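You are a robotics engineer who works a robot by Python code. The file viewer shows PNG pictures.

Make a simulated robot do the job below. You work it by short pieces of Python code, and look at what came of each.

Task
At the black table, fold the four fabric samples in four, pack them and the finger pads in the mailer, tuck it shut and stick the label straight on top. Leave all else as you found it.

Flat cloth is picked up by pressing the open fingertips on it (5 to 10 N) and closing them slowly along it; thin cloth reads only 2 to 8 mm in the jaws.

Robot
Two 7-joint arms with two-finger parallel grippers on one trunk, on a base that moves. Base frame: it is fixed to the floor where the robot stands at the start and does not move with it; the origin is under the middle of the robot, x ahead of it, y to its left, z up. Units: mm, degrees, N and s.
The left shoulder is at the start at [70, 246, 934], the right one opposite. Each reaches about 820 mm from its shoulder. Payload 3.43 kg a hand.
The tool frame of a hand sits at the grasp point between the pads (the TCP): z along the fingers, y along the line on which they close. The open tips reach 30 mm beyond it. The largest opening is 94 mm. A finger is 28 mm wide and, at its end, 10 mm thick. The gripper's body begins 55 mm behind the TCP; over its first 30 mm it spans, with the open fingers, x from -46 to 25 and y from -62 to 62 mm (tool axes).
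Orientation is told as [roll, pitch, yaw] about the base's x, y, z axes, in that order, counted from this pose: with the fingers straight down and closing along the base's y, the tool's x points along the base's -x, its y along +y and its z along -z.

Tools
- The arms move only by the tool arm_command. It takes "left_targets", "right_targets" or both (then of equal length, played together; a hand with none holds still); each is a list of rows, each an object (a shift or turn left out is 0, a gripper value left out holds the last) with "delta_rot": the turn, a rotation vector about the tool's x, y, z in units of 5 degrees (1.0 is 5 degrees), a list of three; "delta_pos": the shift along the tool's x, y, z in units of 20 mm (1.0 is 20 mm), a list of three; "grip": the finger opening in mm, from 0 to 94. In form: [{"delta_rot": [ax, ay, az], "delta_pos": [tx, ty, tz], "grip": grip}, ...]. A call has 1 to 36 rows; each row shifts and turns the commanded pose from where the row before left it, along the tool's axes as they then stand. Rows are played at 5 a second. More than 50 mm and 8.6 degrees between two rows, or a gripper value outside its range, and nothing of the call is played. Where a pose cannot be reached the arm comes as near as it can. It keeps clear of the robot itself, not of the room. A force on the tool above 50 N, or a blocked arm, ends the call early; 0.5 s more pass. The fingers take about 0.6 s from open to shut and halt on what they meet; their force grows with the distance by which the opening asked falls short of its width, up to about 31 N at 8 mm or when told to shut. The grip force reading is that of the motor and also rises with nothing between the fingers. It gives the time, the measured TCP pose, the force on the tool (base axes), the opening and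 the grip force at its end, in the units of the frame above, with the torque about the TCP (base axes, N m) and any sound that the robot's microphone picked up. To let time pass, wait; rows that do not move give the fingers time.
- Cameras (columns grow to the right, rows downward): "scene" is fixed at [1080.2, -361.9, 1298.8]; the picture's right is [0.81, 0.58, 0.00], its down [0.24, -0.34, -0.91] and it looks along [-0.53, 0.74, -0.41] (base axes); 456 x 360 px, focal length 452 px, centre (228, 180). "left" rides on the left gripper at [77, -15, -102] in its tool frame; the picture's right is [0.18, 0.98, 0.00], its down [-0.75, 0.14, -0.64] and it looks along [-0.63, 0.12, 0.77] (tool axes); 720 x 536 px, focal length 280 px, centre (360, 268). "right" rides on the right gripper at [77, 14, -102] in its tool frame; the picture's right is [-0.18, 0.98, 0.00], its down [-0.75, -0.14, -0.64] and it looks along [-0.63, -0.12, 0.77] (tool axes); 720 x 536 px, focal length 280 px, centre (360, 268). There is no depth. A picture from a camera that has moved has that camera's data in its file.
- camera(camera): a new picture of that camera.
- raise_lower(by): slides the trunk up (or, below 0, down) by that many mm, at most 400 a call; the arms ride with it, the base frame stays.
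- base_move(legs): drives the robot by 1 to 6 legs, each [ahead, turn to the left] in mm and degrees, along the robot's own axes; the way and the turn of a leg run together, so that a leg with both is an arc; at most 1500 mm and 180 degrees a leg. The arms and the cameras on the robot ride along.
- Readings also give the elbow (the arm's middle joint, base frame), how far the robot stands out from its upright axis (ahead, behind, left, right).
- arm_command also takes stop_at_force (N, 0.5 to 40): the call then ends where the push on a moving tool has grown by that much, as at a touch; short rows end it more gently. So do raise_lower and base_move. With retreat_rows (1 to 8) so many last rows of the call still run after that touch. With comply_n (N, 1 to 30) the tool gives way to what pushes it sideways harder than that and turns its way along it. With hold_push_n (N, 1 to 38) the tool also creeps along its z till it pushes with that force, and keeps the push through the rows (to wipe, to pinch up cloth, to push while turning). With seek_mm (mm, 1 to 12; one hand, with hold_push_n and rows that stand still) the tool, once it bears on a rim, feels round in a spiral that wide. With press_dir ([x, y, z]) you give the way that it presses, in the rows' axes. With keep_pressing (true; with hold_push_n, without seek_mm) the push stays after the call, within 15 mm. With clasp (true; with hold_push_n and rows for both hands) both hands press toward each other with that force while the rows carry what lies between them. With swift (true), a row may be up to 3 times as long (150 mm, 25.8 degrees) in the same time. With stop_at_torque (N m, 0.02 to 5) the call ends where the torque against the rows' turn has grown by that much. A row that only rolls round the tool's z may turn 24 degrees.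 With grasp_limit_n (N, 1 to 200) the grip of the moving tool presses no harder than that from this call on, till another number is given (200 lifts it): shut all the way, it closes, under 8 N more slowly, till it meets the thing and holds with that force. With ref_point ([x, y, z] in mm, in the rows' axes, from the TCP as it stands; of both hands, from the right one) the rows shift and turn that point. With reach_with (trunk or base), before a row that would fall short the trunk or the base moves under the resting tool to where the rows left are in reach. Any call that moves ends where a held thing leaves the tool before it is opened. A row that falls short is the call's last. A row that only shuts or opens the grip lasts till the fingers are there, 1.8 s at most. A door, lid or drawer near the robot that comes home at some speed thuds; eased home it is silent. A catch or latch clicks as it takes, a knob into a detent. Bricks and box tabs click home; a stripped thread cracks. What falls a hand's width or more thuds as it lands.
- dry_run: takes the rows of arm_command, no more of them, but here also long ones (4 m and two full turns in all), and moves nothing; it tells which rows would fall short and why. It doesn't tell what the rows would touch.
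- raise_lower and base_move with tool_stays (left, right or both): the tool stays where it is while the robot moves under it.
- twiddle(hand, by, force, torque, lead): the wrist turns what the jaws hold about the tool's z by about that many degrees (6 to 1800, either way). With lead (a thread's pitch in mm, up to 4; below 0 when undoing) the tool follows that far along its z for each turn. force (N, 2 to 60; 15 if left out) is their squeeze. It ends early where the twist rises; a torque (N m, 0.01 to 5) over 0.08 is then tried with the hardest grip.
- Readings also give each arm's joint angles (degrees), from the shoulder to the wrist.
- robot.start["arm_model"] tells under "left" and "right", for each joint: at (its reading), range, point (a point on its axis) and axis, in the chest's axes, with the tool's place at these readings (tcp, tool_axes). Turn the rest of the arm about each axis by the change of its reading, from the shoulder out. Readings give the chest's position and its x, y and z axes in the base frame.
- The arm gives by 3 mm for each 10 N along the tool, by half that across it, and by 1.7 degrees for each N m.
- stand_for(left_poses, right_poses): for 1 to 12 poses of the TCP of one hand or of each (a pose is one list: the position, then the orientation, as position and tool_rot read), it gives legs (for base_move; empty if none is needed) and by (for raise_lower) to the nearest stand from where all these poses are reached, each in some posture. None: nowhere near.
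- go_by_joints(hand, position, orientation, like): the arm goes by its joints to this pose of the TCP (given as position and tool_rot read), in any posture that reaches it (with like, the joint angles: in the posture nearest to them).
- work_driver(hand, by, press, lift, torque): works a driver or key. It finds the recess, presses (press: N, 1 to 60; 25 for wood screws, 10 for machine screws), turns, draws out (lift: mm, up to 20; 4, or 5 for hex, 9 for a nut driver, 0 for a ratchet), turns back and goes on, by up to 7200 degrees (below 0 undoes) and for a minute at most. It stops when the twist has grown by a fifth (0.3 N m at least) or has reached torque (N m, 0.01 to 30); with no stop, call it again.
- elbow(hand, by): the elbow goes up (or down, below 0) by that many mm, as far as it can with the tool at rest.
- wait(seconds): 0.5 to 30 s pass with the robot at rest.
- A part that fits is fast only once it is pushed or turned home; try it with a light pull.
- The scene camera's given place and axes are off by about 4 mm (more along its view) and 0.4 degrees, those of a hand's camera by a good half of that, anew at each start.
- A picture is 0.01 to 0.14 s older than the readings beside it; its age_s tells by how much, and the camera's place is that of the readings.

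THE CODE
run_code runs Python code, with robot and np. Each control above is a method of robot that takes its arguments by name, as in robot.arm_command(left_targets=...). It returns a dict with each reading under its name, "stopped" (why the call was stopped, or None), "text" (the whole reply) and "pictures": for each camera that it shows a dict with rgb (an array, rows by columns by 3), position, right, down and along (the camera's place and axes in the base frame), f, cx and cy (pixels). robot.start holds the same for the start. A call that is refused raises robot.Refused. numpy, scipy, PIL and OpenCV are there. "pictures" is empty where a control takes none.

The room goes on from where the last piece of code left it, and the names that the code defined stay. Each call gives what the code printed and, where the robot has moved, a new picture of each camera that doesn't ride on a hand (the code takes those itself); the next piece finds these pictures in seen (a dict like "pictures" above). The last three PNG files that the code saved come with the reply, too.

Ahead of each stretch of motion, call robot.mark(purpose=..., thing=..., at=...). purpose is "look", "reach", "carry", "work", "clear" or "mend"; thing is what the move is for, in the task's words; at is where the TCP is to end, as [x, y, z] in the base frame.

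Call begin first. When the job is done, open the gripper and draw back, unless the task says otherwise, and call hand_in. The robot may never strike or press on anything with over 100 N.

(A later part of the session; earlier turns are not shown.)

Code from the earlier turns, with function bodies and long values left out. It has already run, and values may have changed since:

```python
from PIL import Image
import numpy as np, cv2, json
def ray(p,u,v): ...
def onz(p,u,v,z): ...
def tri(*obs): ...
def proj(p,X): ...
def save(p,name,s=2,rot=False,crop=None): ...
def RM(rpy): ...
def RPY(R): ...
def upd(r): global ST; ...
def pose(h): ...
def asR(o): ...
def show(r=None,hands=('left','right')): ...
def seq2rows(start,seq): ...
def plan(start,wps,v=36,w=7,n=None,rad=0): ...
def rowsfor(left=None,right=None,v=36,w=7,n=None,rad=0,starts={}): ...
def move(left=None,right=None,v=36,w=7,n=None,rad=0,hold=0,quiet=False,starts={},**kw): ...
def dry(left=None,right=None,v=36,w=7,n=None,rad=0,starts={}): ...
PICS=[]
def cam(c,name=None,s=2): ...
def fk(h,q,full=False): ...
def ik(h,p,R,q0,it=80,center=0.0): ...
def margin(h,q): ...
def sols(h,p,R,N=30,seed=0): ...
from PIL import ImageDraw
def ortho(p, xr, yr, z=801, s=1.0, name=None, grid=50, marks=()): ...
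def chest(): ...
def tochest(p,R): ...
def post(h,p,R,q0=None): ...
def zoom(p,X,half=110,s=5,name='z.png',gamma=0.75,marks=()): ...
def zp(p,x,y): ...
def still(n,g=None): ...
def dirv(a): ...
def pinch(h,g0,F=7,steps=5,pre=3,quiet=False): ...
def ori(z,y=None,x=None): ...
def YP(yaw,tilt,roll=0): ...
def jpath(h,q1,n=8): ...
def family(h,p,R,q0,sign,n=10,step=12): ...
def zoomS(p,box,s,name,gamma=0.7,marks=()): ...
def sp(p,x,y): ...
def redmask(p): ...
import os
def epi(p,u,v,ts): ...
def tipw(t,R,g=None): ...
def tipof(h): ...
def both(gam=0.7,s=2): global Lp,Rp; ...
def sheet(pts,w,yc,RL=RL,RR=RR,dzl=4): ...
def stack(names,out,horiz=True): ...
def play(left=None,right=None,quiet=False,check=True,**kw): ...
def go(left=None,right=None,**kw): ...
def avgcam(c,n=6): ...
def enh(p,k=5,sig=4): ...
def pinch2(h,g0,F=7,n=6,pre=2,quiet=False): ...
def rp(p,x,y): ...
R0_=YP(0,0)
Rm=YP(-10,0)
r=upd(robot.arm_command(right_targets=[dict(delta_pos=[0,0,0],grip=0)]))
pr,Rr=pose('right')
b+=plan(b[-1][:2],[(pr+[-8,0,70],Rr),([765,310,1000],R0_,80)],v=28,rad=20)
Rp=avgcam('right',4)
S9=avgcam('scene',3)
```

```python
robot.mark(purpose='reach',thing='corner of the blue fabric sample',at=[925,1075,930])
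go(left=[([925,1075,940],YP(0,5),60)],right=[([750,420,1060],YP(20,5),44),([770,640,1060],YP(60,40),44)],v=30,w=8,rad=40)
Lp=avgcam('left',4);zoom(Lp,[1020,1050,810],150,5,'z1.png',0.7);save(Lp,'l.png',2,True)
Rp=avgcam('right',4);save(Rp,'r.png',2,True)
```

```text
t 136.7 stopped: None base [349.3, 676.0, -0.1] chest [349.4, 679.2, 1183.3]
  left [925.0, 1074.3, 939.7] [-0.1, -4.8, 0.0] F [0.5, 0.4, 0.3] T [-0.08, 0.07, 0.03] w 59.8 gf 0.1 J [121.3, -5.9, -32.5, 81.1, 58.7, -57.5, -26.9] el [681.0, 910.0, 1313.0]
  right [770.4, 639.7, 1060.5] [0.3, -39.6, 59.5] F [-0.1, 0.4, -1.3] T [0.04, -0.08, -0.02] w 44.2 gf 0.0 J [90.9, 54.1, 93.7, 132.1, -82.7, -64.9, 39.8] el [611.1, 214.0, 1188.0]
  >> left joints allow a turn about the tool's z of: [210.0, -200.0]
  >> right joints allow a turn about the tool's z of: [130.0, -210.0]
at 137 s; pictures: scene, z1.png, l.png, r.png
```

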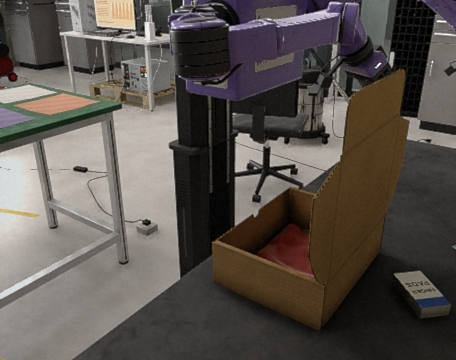

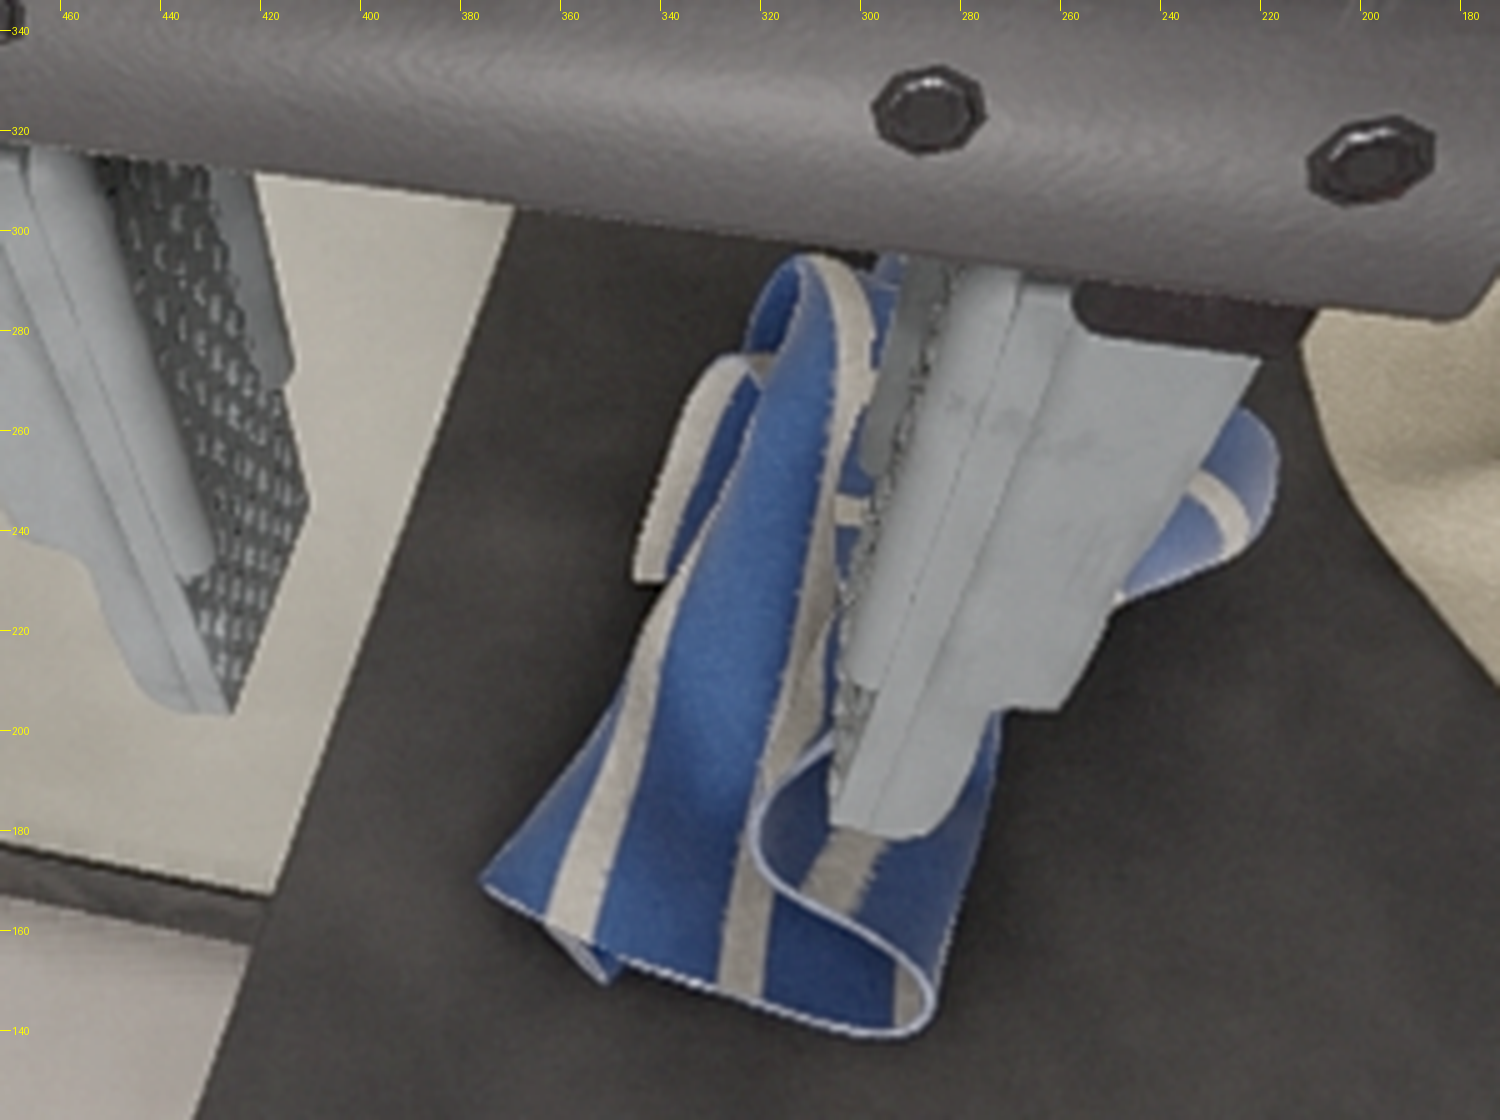

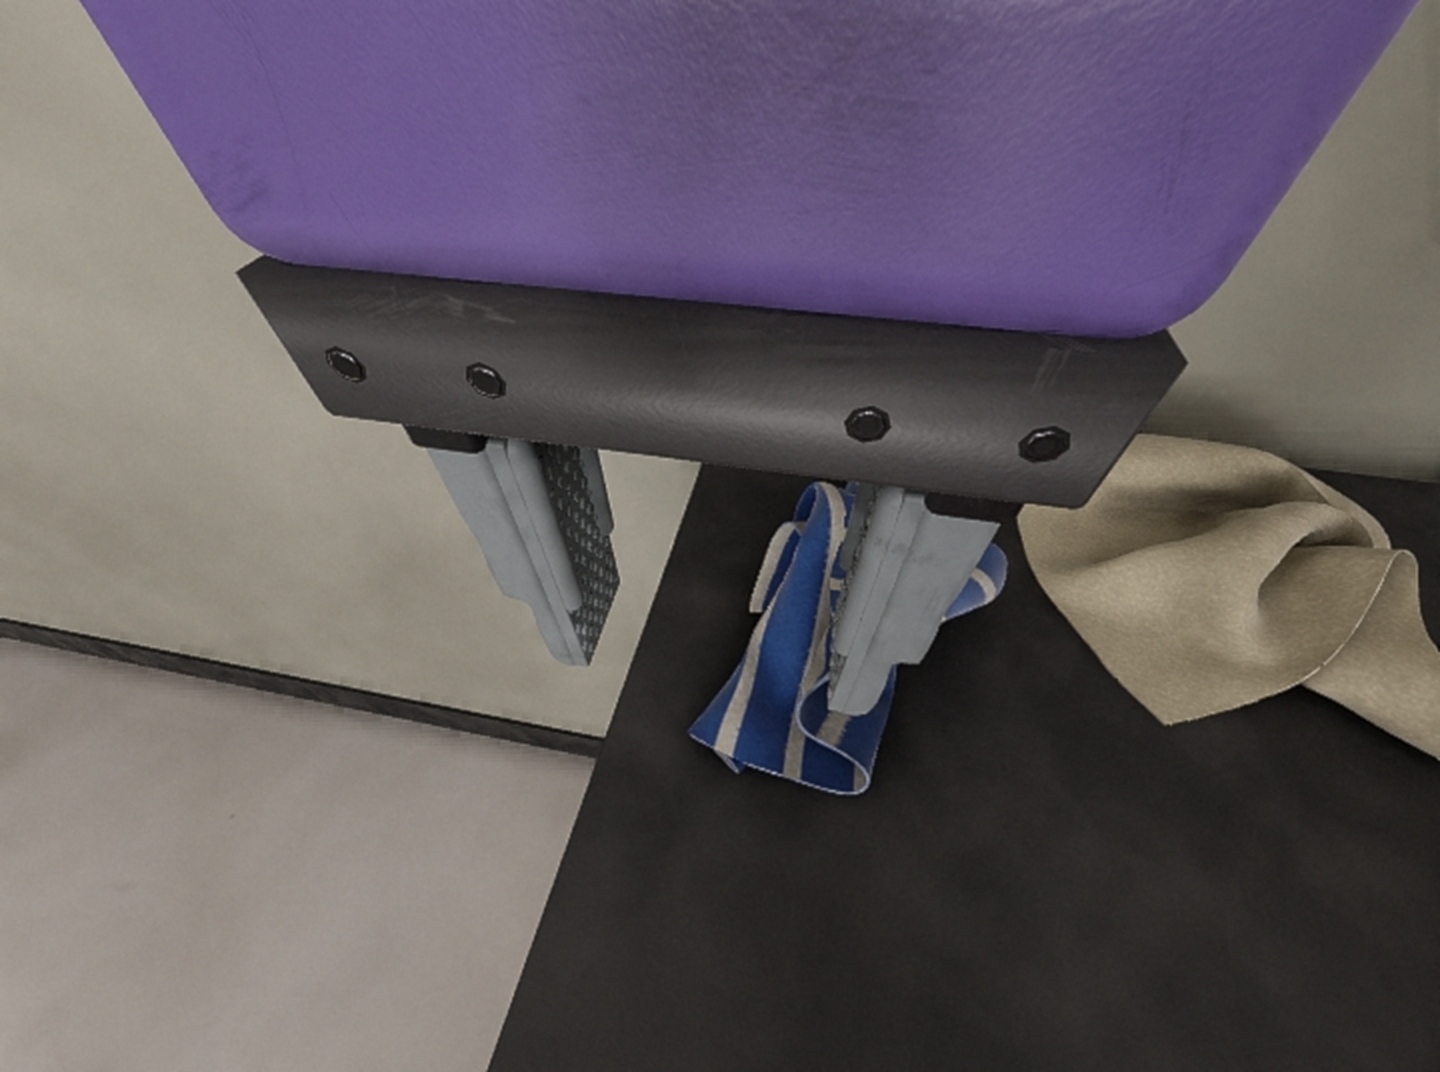

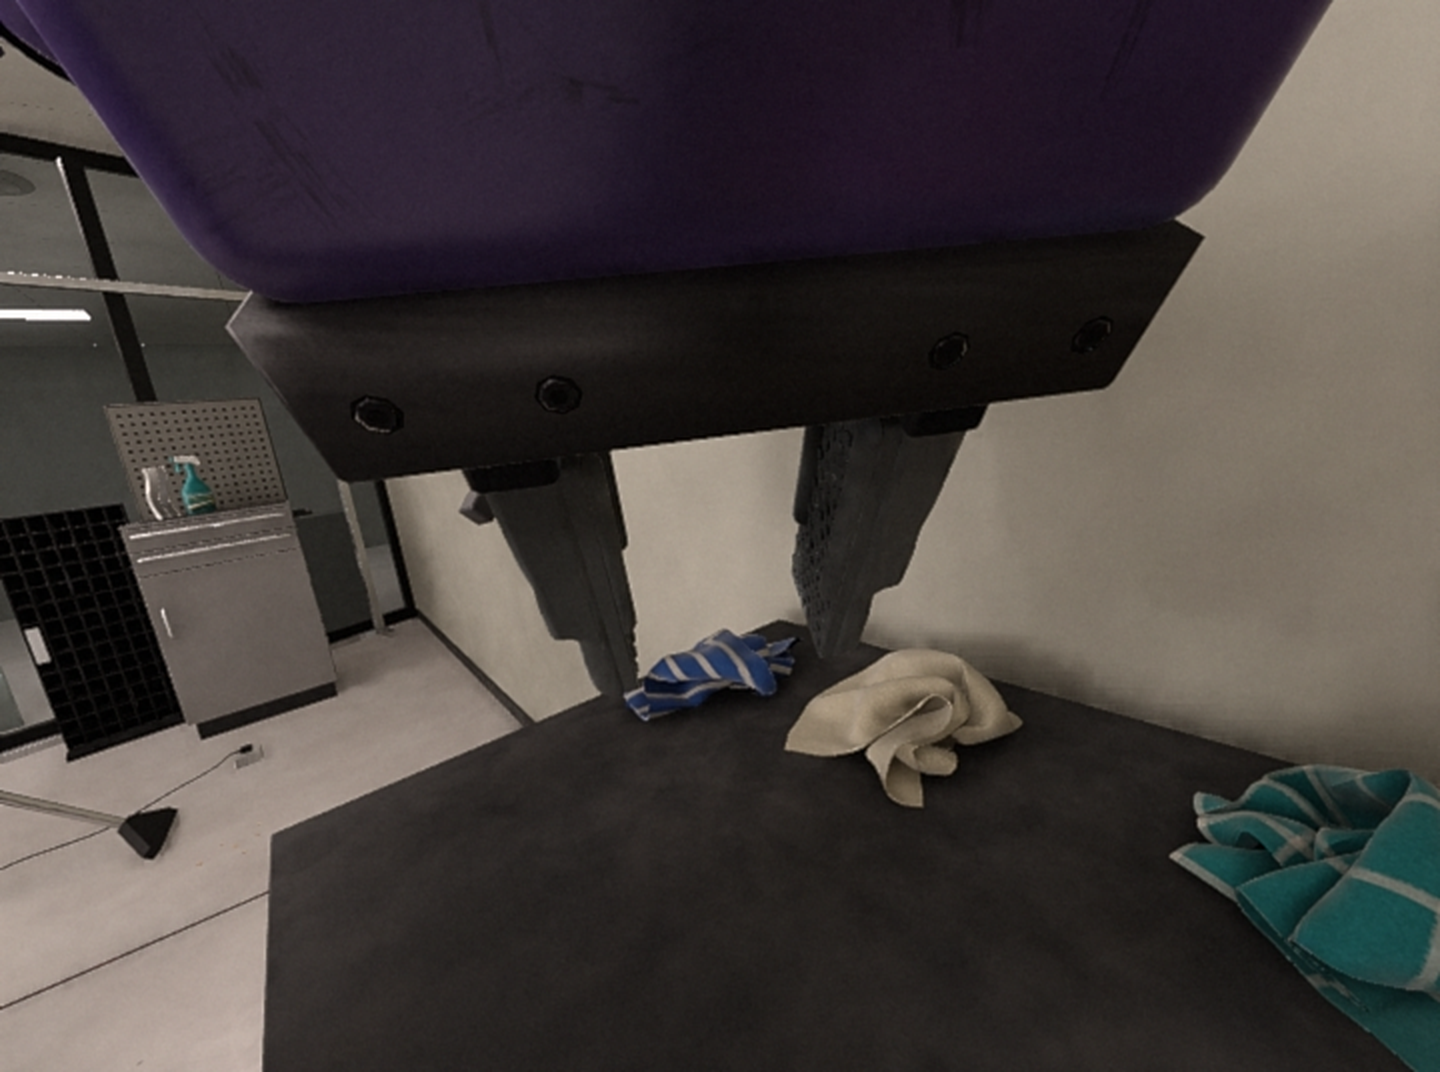

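```python
Lb=Lp;Rb2=Rp
X=onz(*zp(Lb,480,880),802);print('tip',X,'under',onz(*zp(Lb,607,985),800),'K',onz(*zp(Lb,635,580),800))
def views(X,maxd=420,n=6,half=40,s=6,name='m.png',gamma=0.7,pics=None):
    c=[]
    for p in (pics or PICS):
        if p['cx']!=360: continue
        d=np.array(X)-p['position'];z=d@p['along']
        if z<20: continue
        u,v=proj(p,X)
        if 15<u<705 and 10<v<290 and z<maxd and not any(np.linalg.norm(p['position']-q['position'])<15 for _,q in c): c.append((z,p))
    c=sorted(c,key=lambda t:t[0])[:n];ims=[]
    for z,p in c:
        h=int(half*280/z);zoom(p,X,h,1,'t.png',gamma);u,v=proj(p,X)
        box=p['zb'][0];a=(255*(p['rgb']/255.)**gamma).astype(np.uint8)
        im=Image.fromarray(a).crop(box).resize((520,390),Image.LANCZOS).rotate(180);p['zb']=(box,520/(box[2]-box[0]))
        ImageDraw.Draw(im).text((4,4),f"{p['id']} {np.round(p['position'])}",fill='yellow');ims.append(im)
    os.remove('t.png')
    I=Image.new('RGB',(520*3,390*((len(ims)+2)//3)))
    for i,im in enumerate(ims): I.paste(im,(520*(i%3),390*(i//3)))
    I.save(name)
views(X+[10,-15,0],n=9,half=60)
```

```text
tip [ 947.1 1089.6  802. ] under [ 934.2 1065.   800. ] K [1018.  1072.8  800. ]
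at 137 s; pictures: m.png
```

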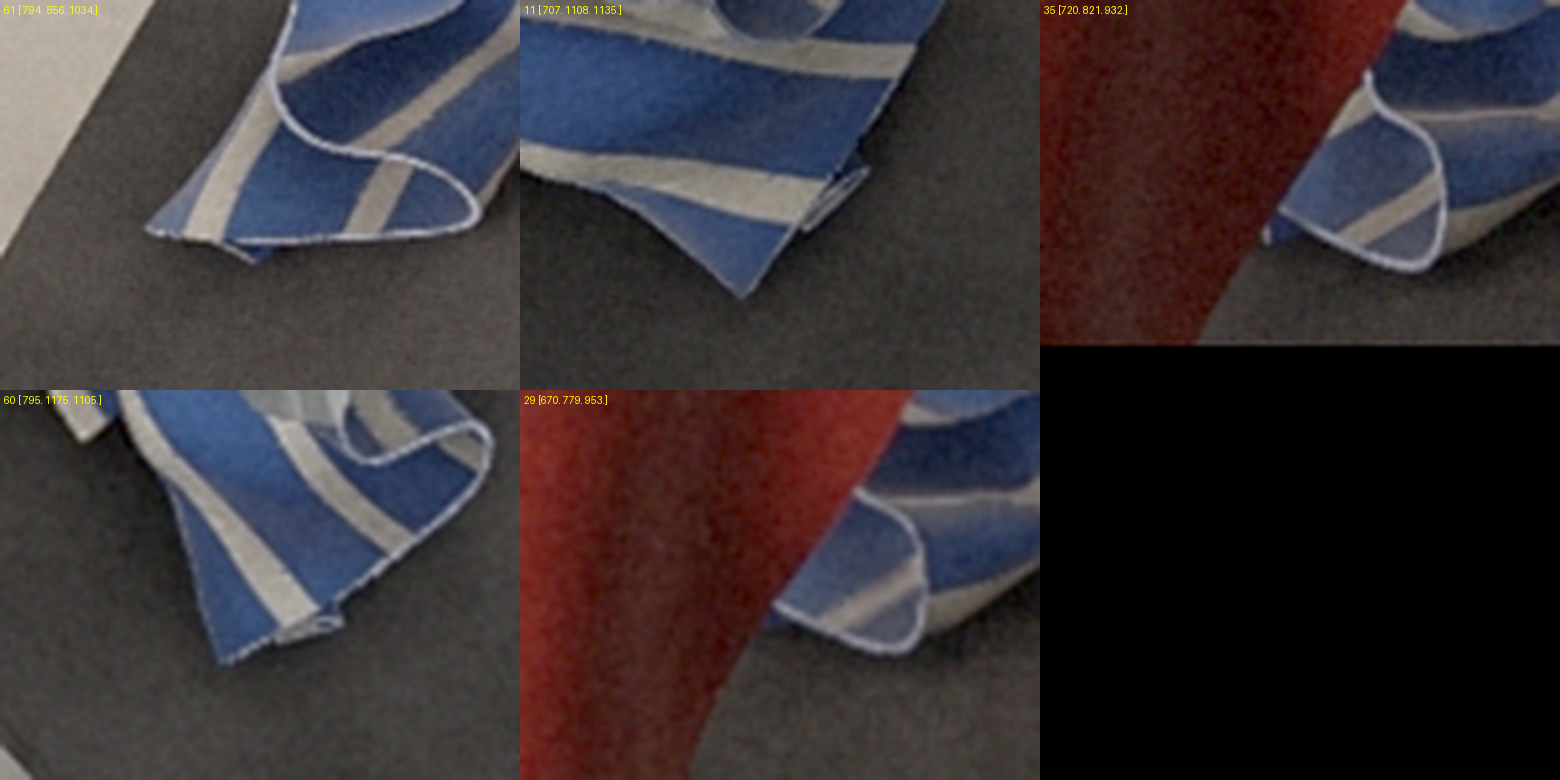

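```python
robot.mark(purpose='reach',thing='corner of the blue fabric sample',at=[1026,1080,835])
r=upd(robot.base_move(legs=[[48,0]]));show(r)
go(left=[tipw([1024,1082,880],YP(-90,0),36)],v=25,w=8)
Lp=avgcam('left',4);zoom(Lp,[1025,1070,805],130,5,'z1.png',0.7)
```

```text
t 138.5 stopped: None base [397.1, 677.9, -0.1] chest [395.9, 678.9, 1183.5]
  left [971.3, 1074.7, 940.5] [0.0, -4.9, 0.0] F [-0.3, 0.2, -0.4] T [-0.03, -0.04, 0.01] w 59.8 gf 0.1 J [121.4, -5.8, -32.5, 81.2, 58.6, -57.5, -27.0] el [728.0, 910.0, 1313.0]
  right [817.0, 639.2, 1060.2] [0.3, -39.7, 59.5] F [-0.2, 0.7, -0.7] T [-0.02, -0.05, -0.04] w 44.2 gf 0.1 J [90.8, 54.2, 93.6, 132.2, -82.9, -64.8, 39.8] el [658.0, 214.0, 1188.0]
t 141.4 stopped: None base [397.2, 677.9, -0.1] chest [396.8, 679.0, 1183.6]
  left [1025.1, 1082.2, 909.5] [0.0, 0.1, -90.2] F [-0.1, 0.0, 0.3] T [-0.01, -0.02, 0.01] w 35.7 gf 0.1 J [108.9, 6.2, -22.2, 53.3, 41.2, -68.8, -96.3] el [748.0, 966.0, 1250.0]
  >> left joints allow a turn about the tool's z of: [100.0, -270.0]
at 141 s; pictures: scene, z1.png
```

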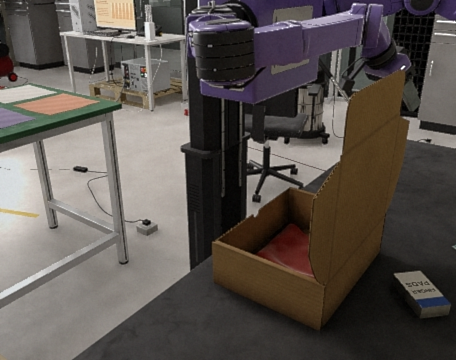

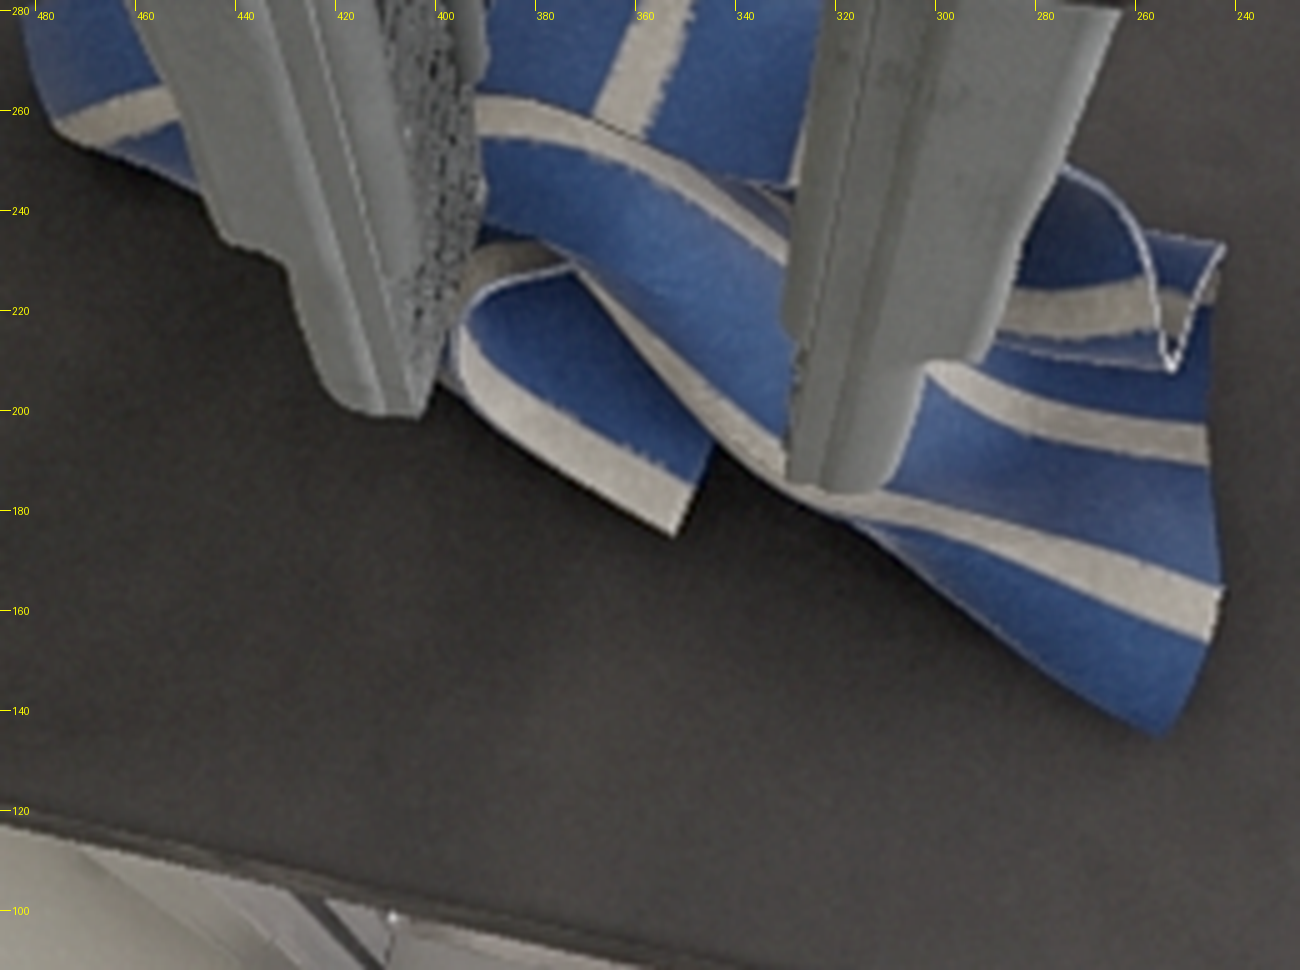

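```python
K=tri(zp(Lp,675,537),zp(Lb,635,580));print('K',K)
print('flap',onz(*zp(Lp,675,537),800),onz(*zp(Lp,712,440),800),onz(*zp(Lp,500,425),802))
print('loop',tri(zp(Lp,468,305),zp(Lb,735,355)))
# overhang outline seen from the earlier picture, at several heights
for z in(815,830): print(z,[onz(*zp(Lb,x,y),z) for x,y in((620,710),(665,590),(720,500),(760,400))],[onz(*zp(Lp,x,y),z) for x,y in((850,520),(712,440),(640,360),(575,268))])
```

```text
K (array([1020.8, 1073.5,  795.6]), [0.7, 0.7])
flap [1020.3 1075.8  800. ] [1017. 1059.  800.] [1050.9 1063.5  802. ]
loop (array([1054.6, 1059.4,  832.8]), [0.6, 0.6])
815 [array([ 977.2, 1070.3,  815. ]), array([1005.4, 1065.8,  815. ]), array([1030.3, 1057.7,  815. ]), array([1060.9, 1052.1,  815. ])] [array([ 995.2, 1074.7,  815. ]), array([1016.6, 1066.1,  815. ]), array([1029.6, 1054.9,  815. ]), array([1043. , 1040.3,  815. ])]
830 [array([ 967.8, 1069.5,  830. ]), array([ 994.1, 1065.4,  830. ]), array([1017.3, 1057.9,  830. ]), array([1045.8, 1052.6,  830. ])] [array([ 996.4, 1081.1,  830. ]), array([1016.1, 1073.2,  830. ]), array([1028.1, 1062.8,  830. ]), array([1040.6, 1049.4,  830. ])]
at 141 s; pictures: none, as the robot has not moved
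```

```python
Rk=YP(-116,0)
robot.mark(purpose='reach',thing='corner of the blue fabric sample',at=[1032,1075,830])
go(left=[tipw([1032,1077,845],Rk,31),tipw([1032,1075,805],Rk,31)],v=16,w=8)
Lp=cam('left');zoom(Lp,[1028,1072,803],130,5,'z1.png',0.7)
```

```text
t 143.2 stopped: None base [397.3, 677.9, -0.1] chest [396.7, 678.9, 1183.6]
  left [1031.5, 1074.7, 835.5] [-0.2, -0.1, -116.0] F [0.3, -0.2, 1.0] T [-0.01, -0.02, 0.03] w 30.6 gf 0.3 J [96.4, 9.4, -15.7, 41.5, 35.6, -66.4, -118.6] el [754.0, 979.0, 1187.0]
  >> left joints allow a turn about the tool's z of: [60.0, -300.0]
at 143 s; pictures: scene, z1.png
```

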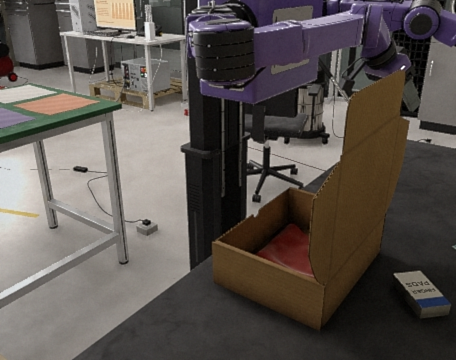

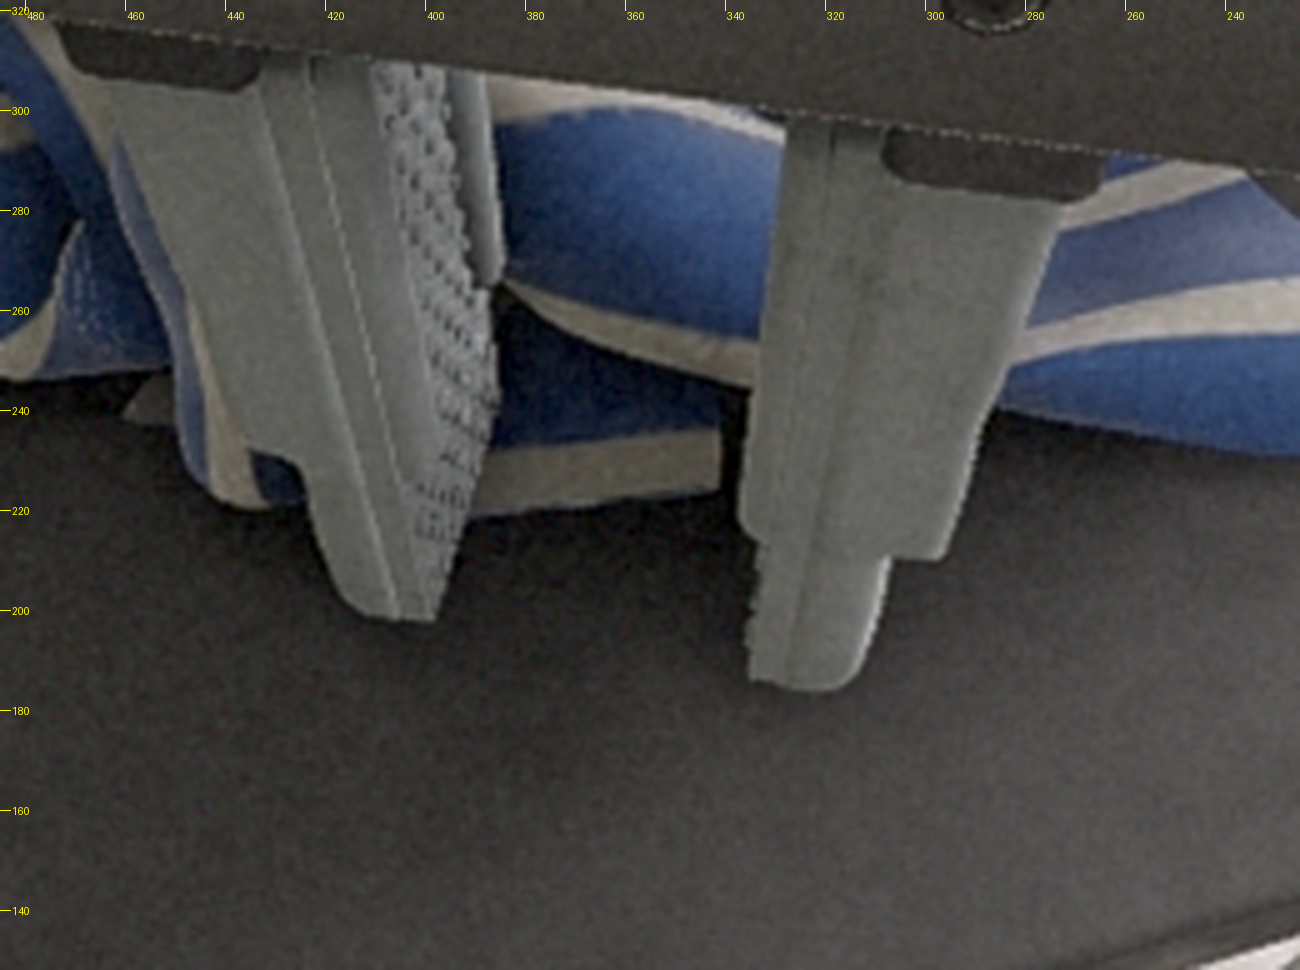

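```python
robot.mark(purpose='work',thing='pinch the corner of the blue fabric sample',at=[1032,1075,830])
pinch2('left',31,F=6,n=5,pre=3)
Lp=cam('left');zoom(Lp,[1028,1072,803],130,5,'z1.png',0.7)
```

```text
t 145.7 stopped: None base [397.2, 677.9, -0.1] chest [396.2, 678.5, 1183.6]
  left [1031.9, 1074.6, 833.3] [0.3, -0.4, -116.1] F [-0.2, -0.4, 5.5] T [-0.08, 0.01, 0.02] w 2.0 gf 28.7 J [95.9, 9.8, -15.2, 40.7, 35.7, -66.3, -119.0] el [754.0, 981.0, 1184.0]
  >> left joints allow a turn about the tool's z of: [60.0, -300.0]
at 146 s; pictures: scene, z1.png
```

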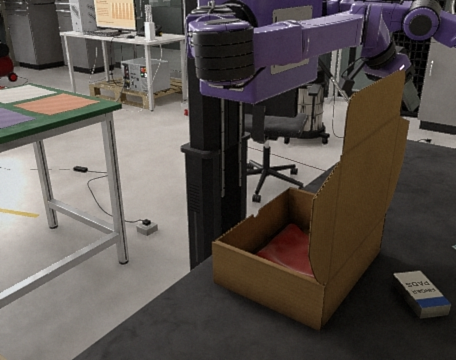

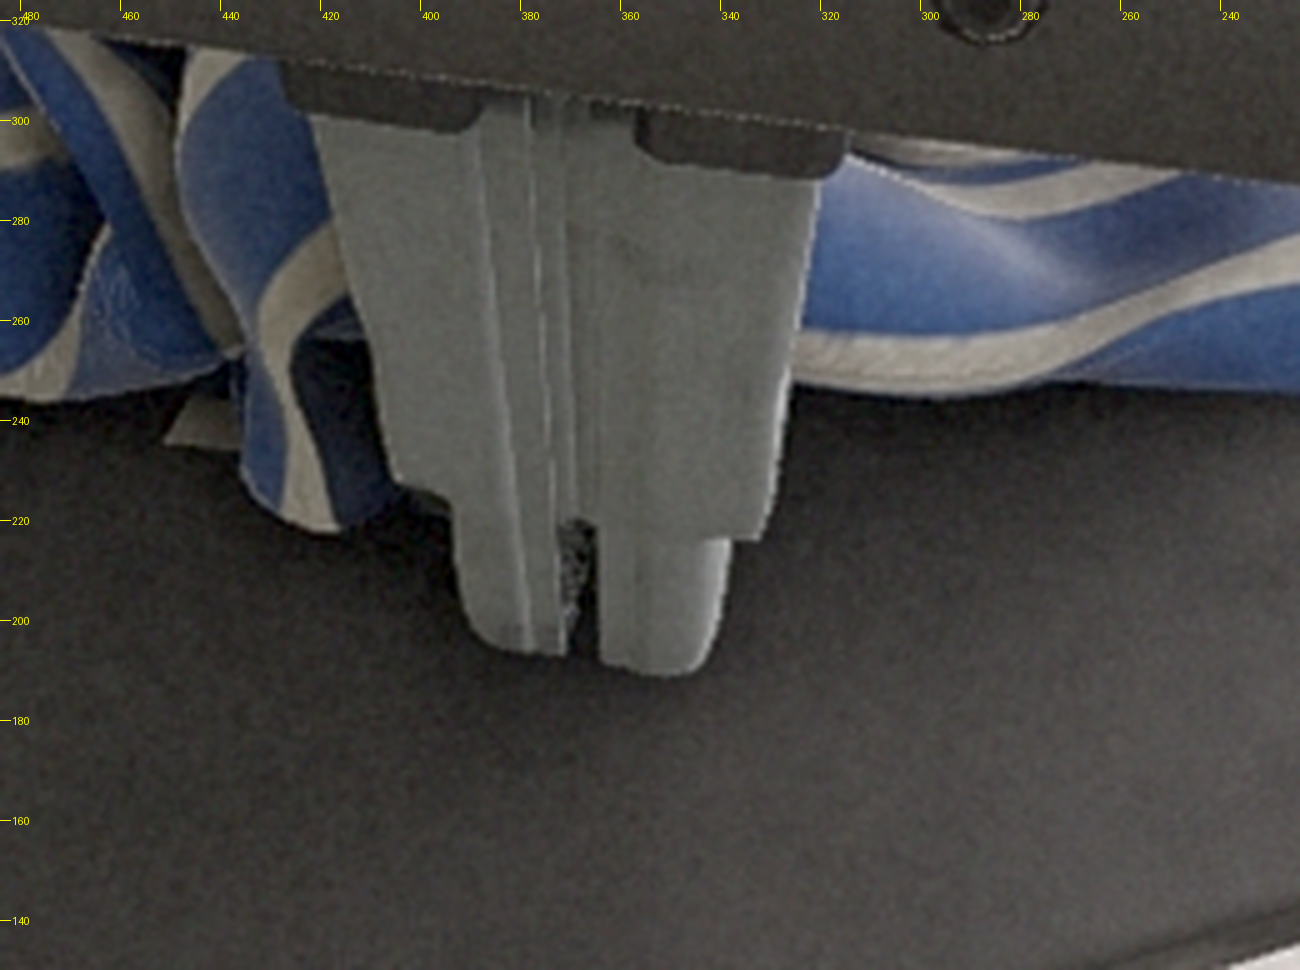

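```python
robot.mark(purpose='work',thing='lift the blue fabric sample so that it hangs open',at=[900,930,1245])
go(left=[([1020,1078,900],YP(-112,0)),([975,1040,1130],YP(-100,0)),([900,930,1245],YP(-90,0))],v=24,rad=50,hold=3)
upd(robot.wait(seconds=1))
```

```text
t 150.8 stopped: None base [397.3, 677.9, -0.1] chest [396.8, 678.7, 1183.6]
  left [901.0, 926.2, 1241.5] [0.0, 0.4, -89.8] F [-0.2, 0.2, -0.3] T [-0.02, -0.02, -0.02] w 2.0 gf 28.2 J [164.6, -12.8, -12.9, 85.7, 45.3, -98.4, -71.0] el [571.0, 867.0, 1450.0]
  >> left joints allow a turn about the tool's z of: [200.0, -40.0]
at 153 s; pictures: scene
```

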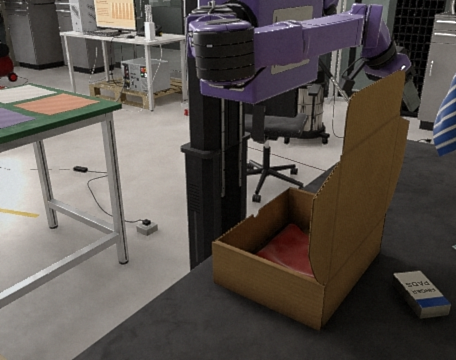

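```python
def hang():
    global Lp,Rp,Sp
    t=tipof('left');Lp=cam('left');Rp=cam('right');Sp=cam('scene')
    zoom(Rp,t-[0,0,260],150,4,'z1.png',0.6);zoom(Lp,t-[0,0,110],150,4,'z2.png',0.7)
hang()
```

```text
at 155 s; pictures: z1.png, z2.png
```

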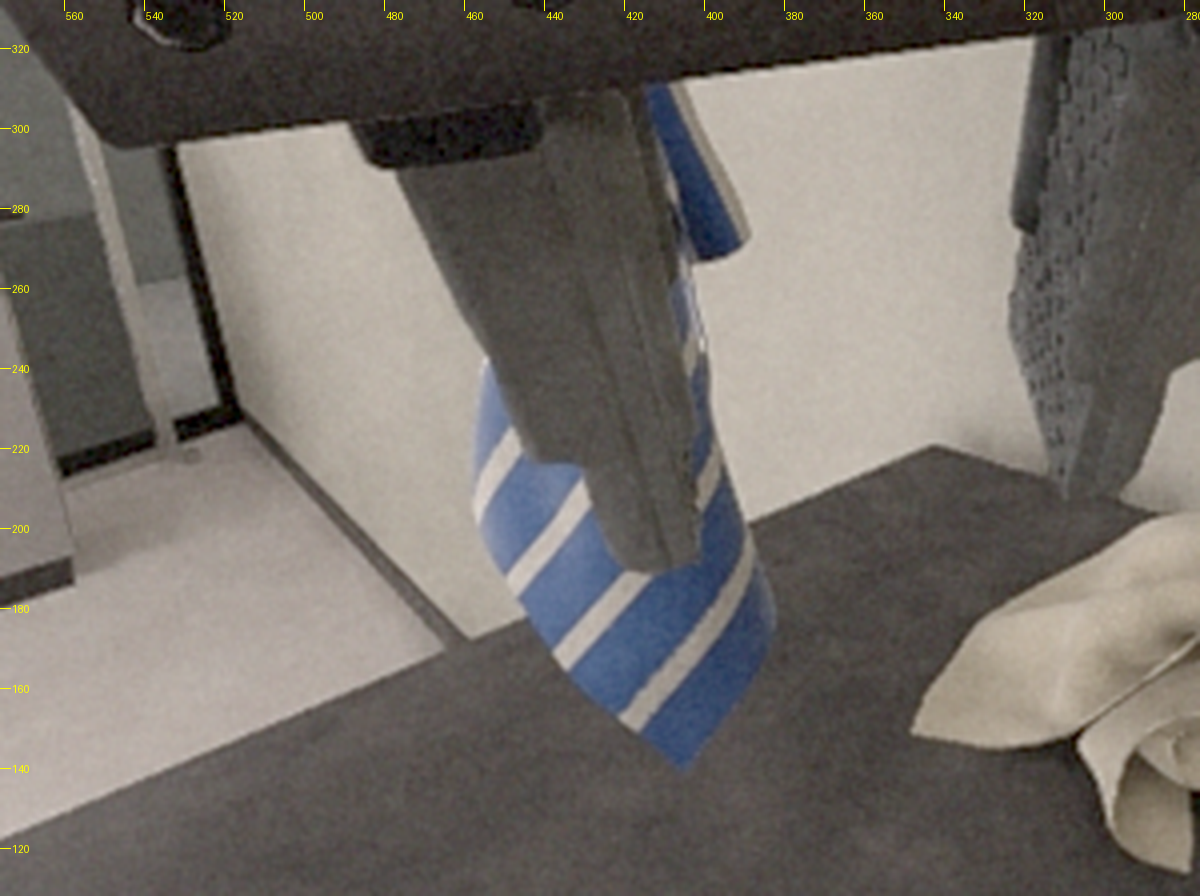

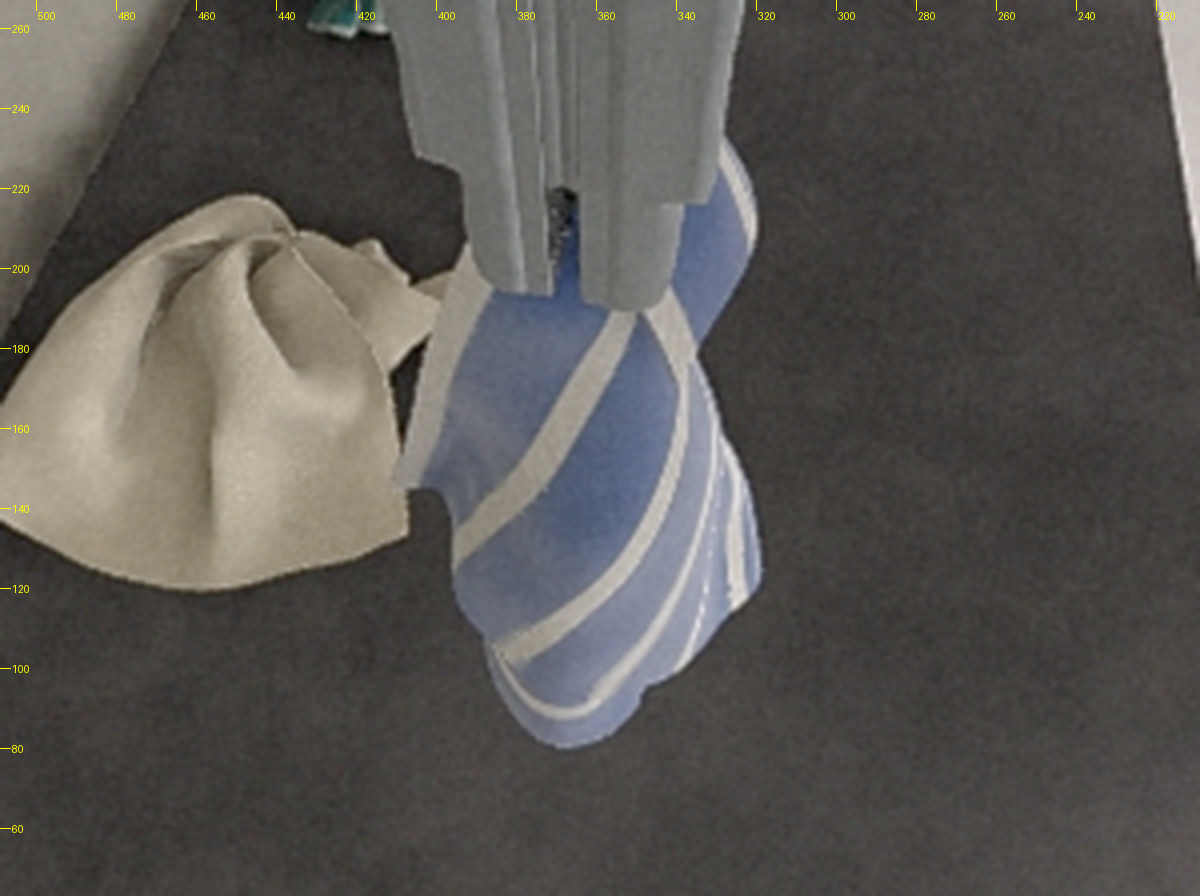

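```python
t=tipof('left');print(t)
C=tri(zp(Lp,393,487),zp(Rp,750,238));print(C,np.linalg.norm(C[0]-t))
o,d=ray(*zp(Rp,685,770))
for s in (380,420,460,500): print(o+d*s,np.linalg.norm(o+d*s-t))
zoomS(Sp,(396,30,456,170),7,'z3.png',marks=[C[0]])
save(Lp,'l.png',2,True)
```

```text
[ 901.2  926.7 1211.5]
(array([ 966.9,  917.6, 1016.2]), [6.8, 6.8]) 206.27863404370987
[870.5 828.8 878.4] 348.5846514973971
[883.9 859.3 856.2] 362.01913972579683
[897.3 889.8 834.1] 379.21557957980866
[910.7 920.3 812. ] 399.68869644298724
at 155 s; pictures: z3.png, l.png
```

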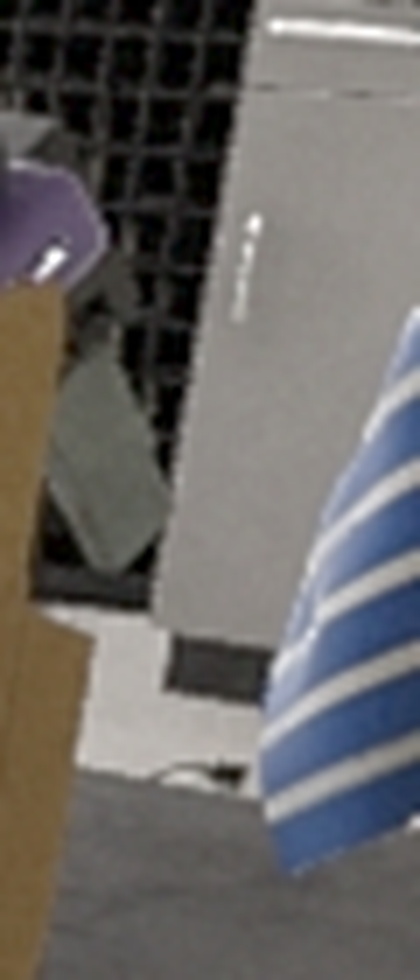

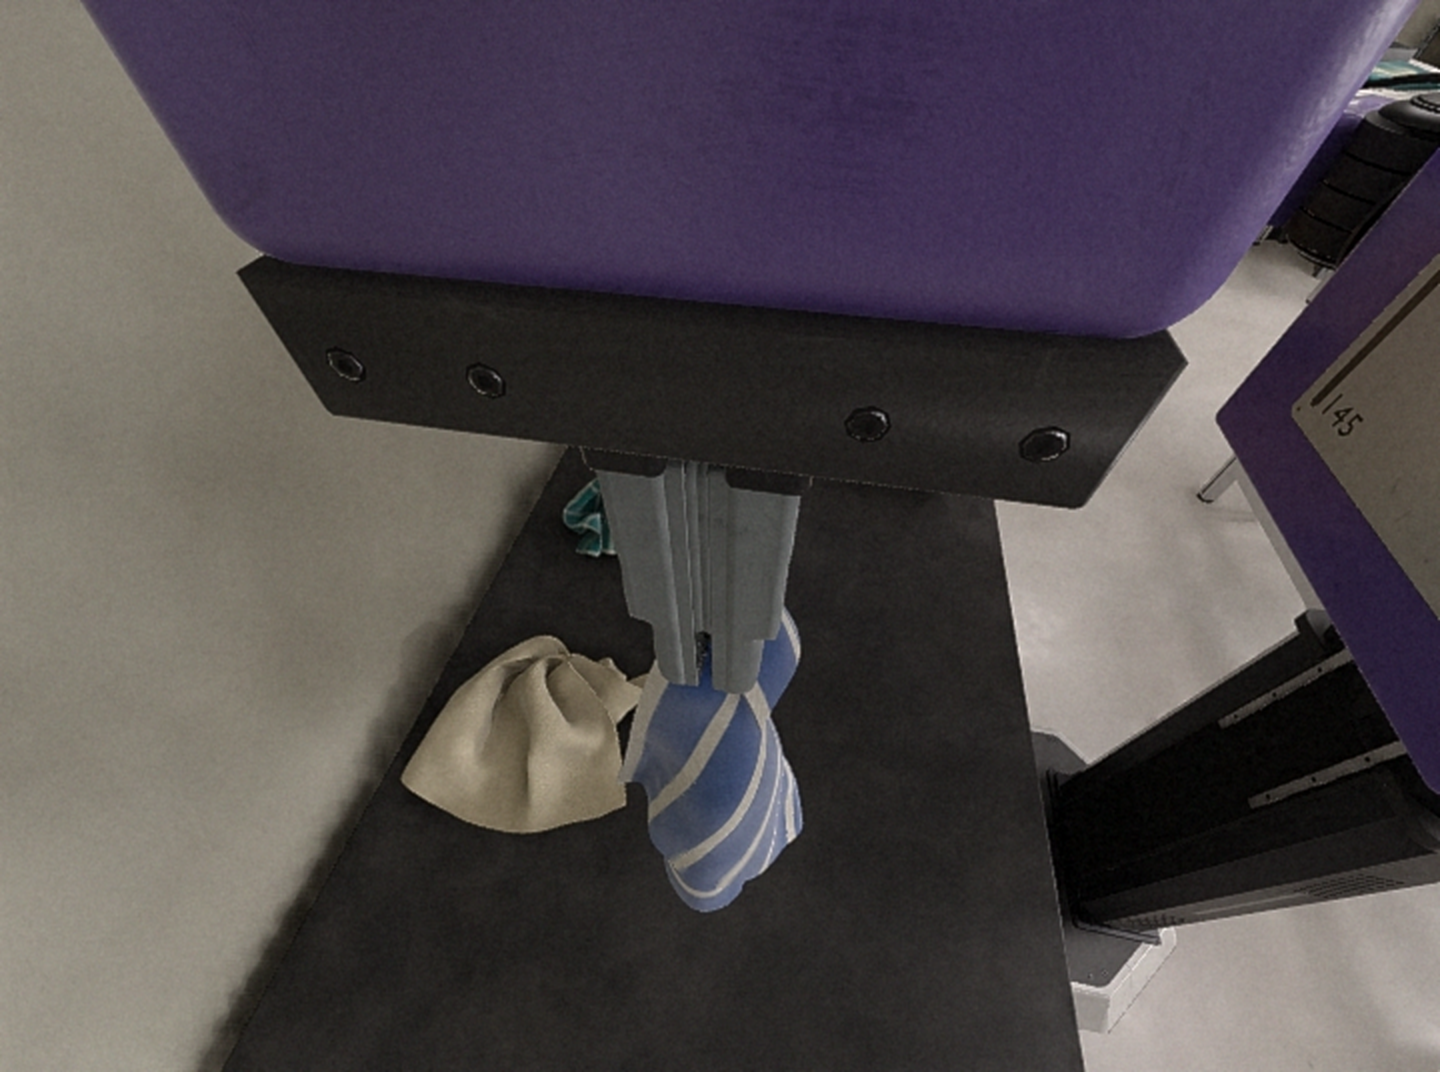

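```python
print(tri(zp(Rp,685,770),sp(Sp,295,872)))
robot.mark(purpose='reach',thing='second corner of the blue fabric sample',at=[850,720,1040])
go(right=[([850,715,1050],YP(75,62),50)],v=25,w=7)
upd(robot.wait(seconds=1))
```

```text
(array([880.9, 848.6, 869.3]), [5.1, 5.1])
t 157.3 stopped: None base [397.2, 677.9, -0.1] chest [396.8, 678.9, 1182.7]
  right [849.7, 715.3, 1050.3] [0.0, -61.8, 75.2] F [-0.4, 1.0, -1.4] T [0.1, -0.09, -0.07] w 50.3 gf 0.1 J [75.8, 46.2, 97.2, 120.2, -86.8, -35.3, 4.3] el [680.0, 242.0, 1132.0]
  >> right joints allow a turn about the tool's z of: [320.0, -170.0]
at 159 s; pictures: scene
```

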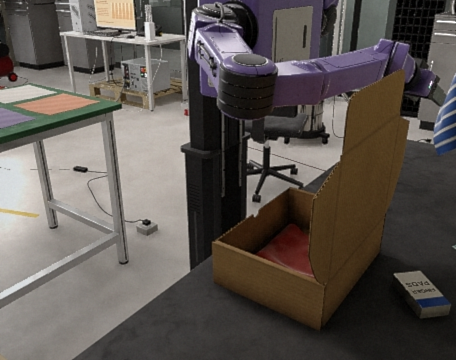

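```python
Rold=Rp;Lold=Lp
hang();zoom(Rp,tipof('left')-[0,0,230],190,4,'z1.png',0.6)
```

```text
at 159 s; pictures: z2.png, z1.png
```

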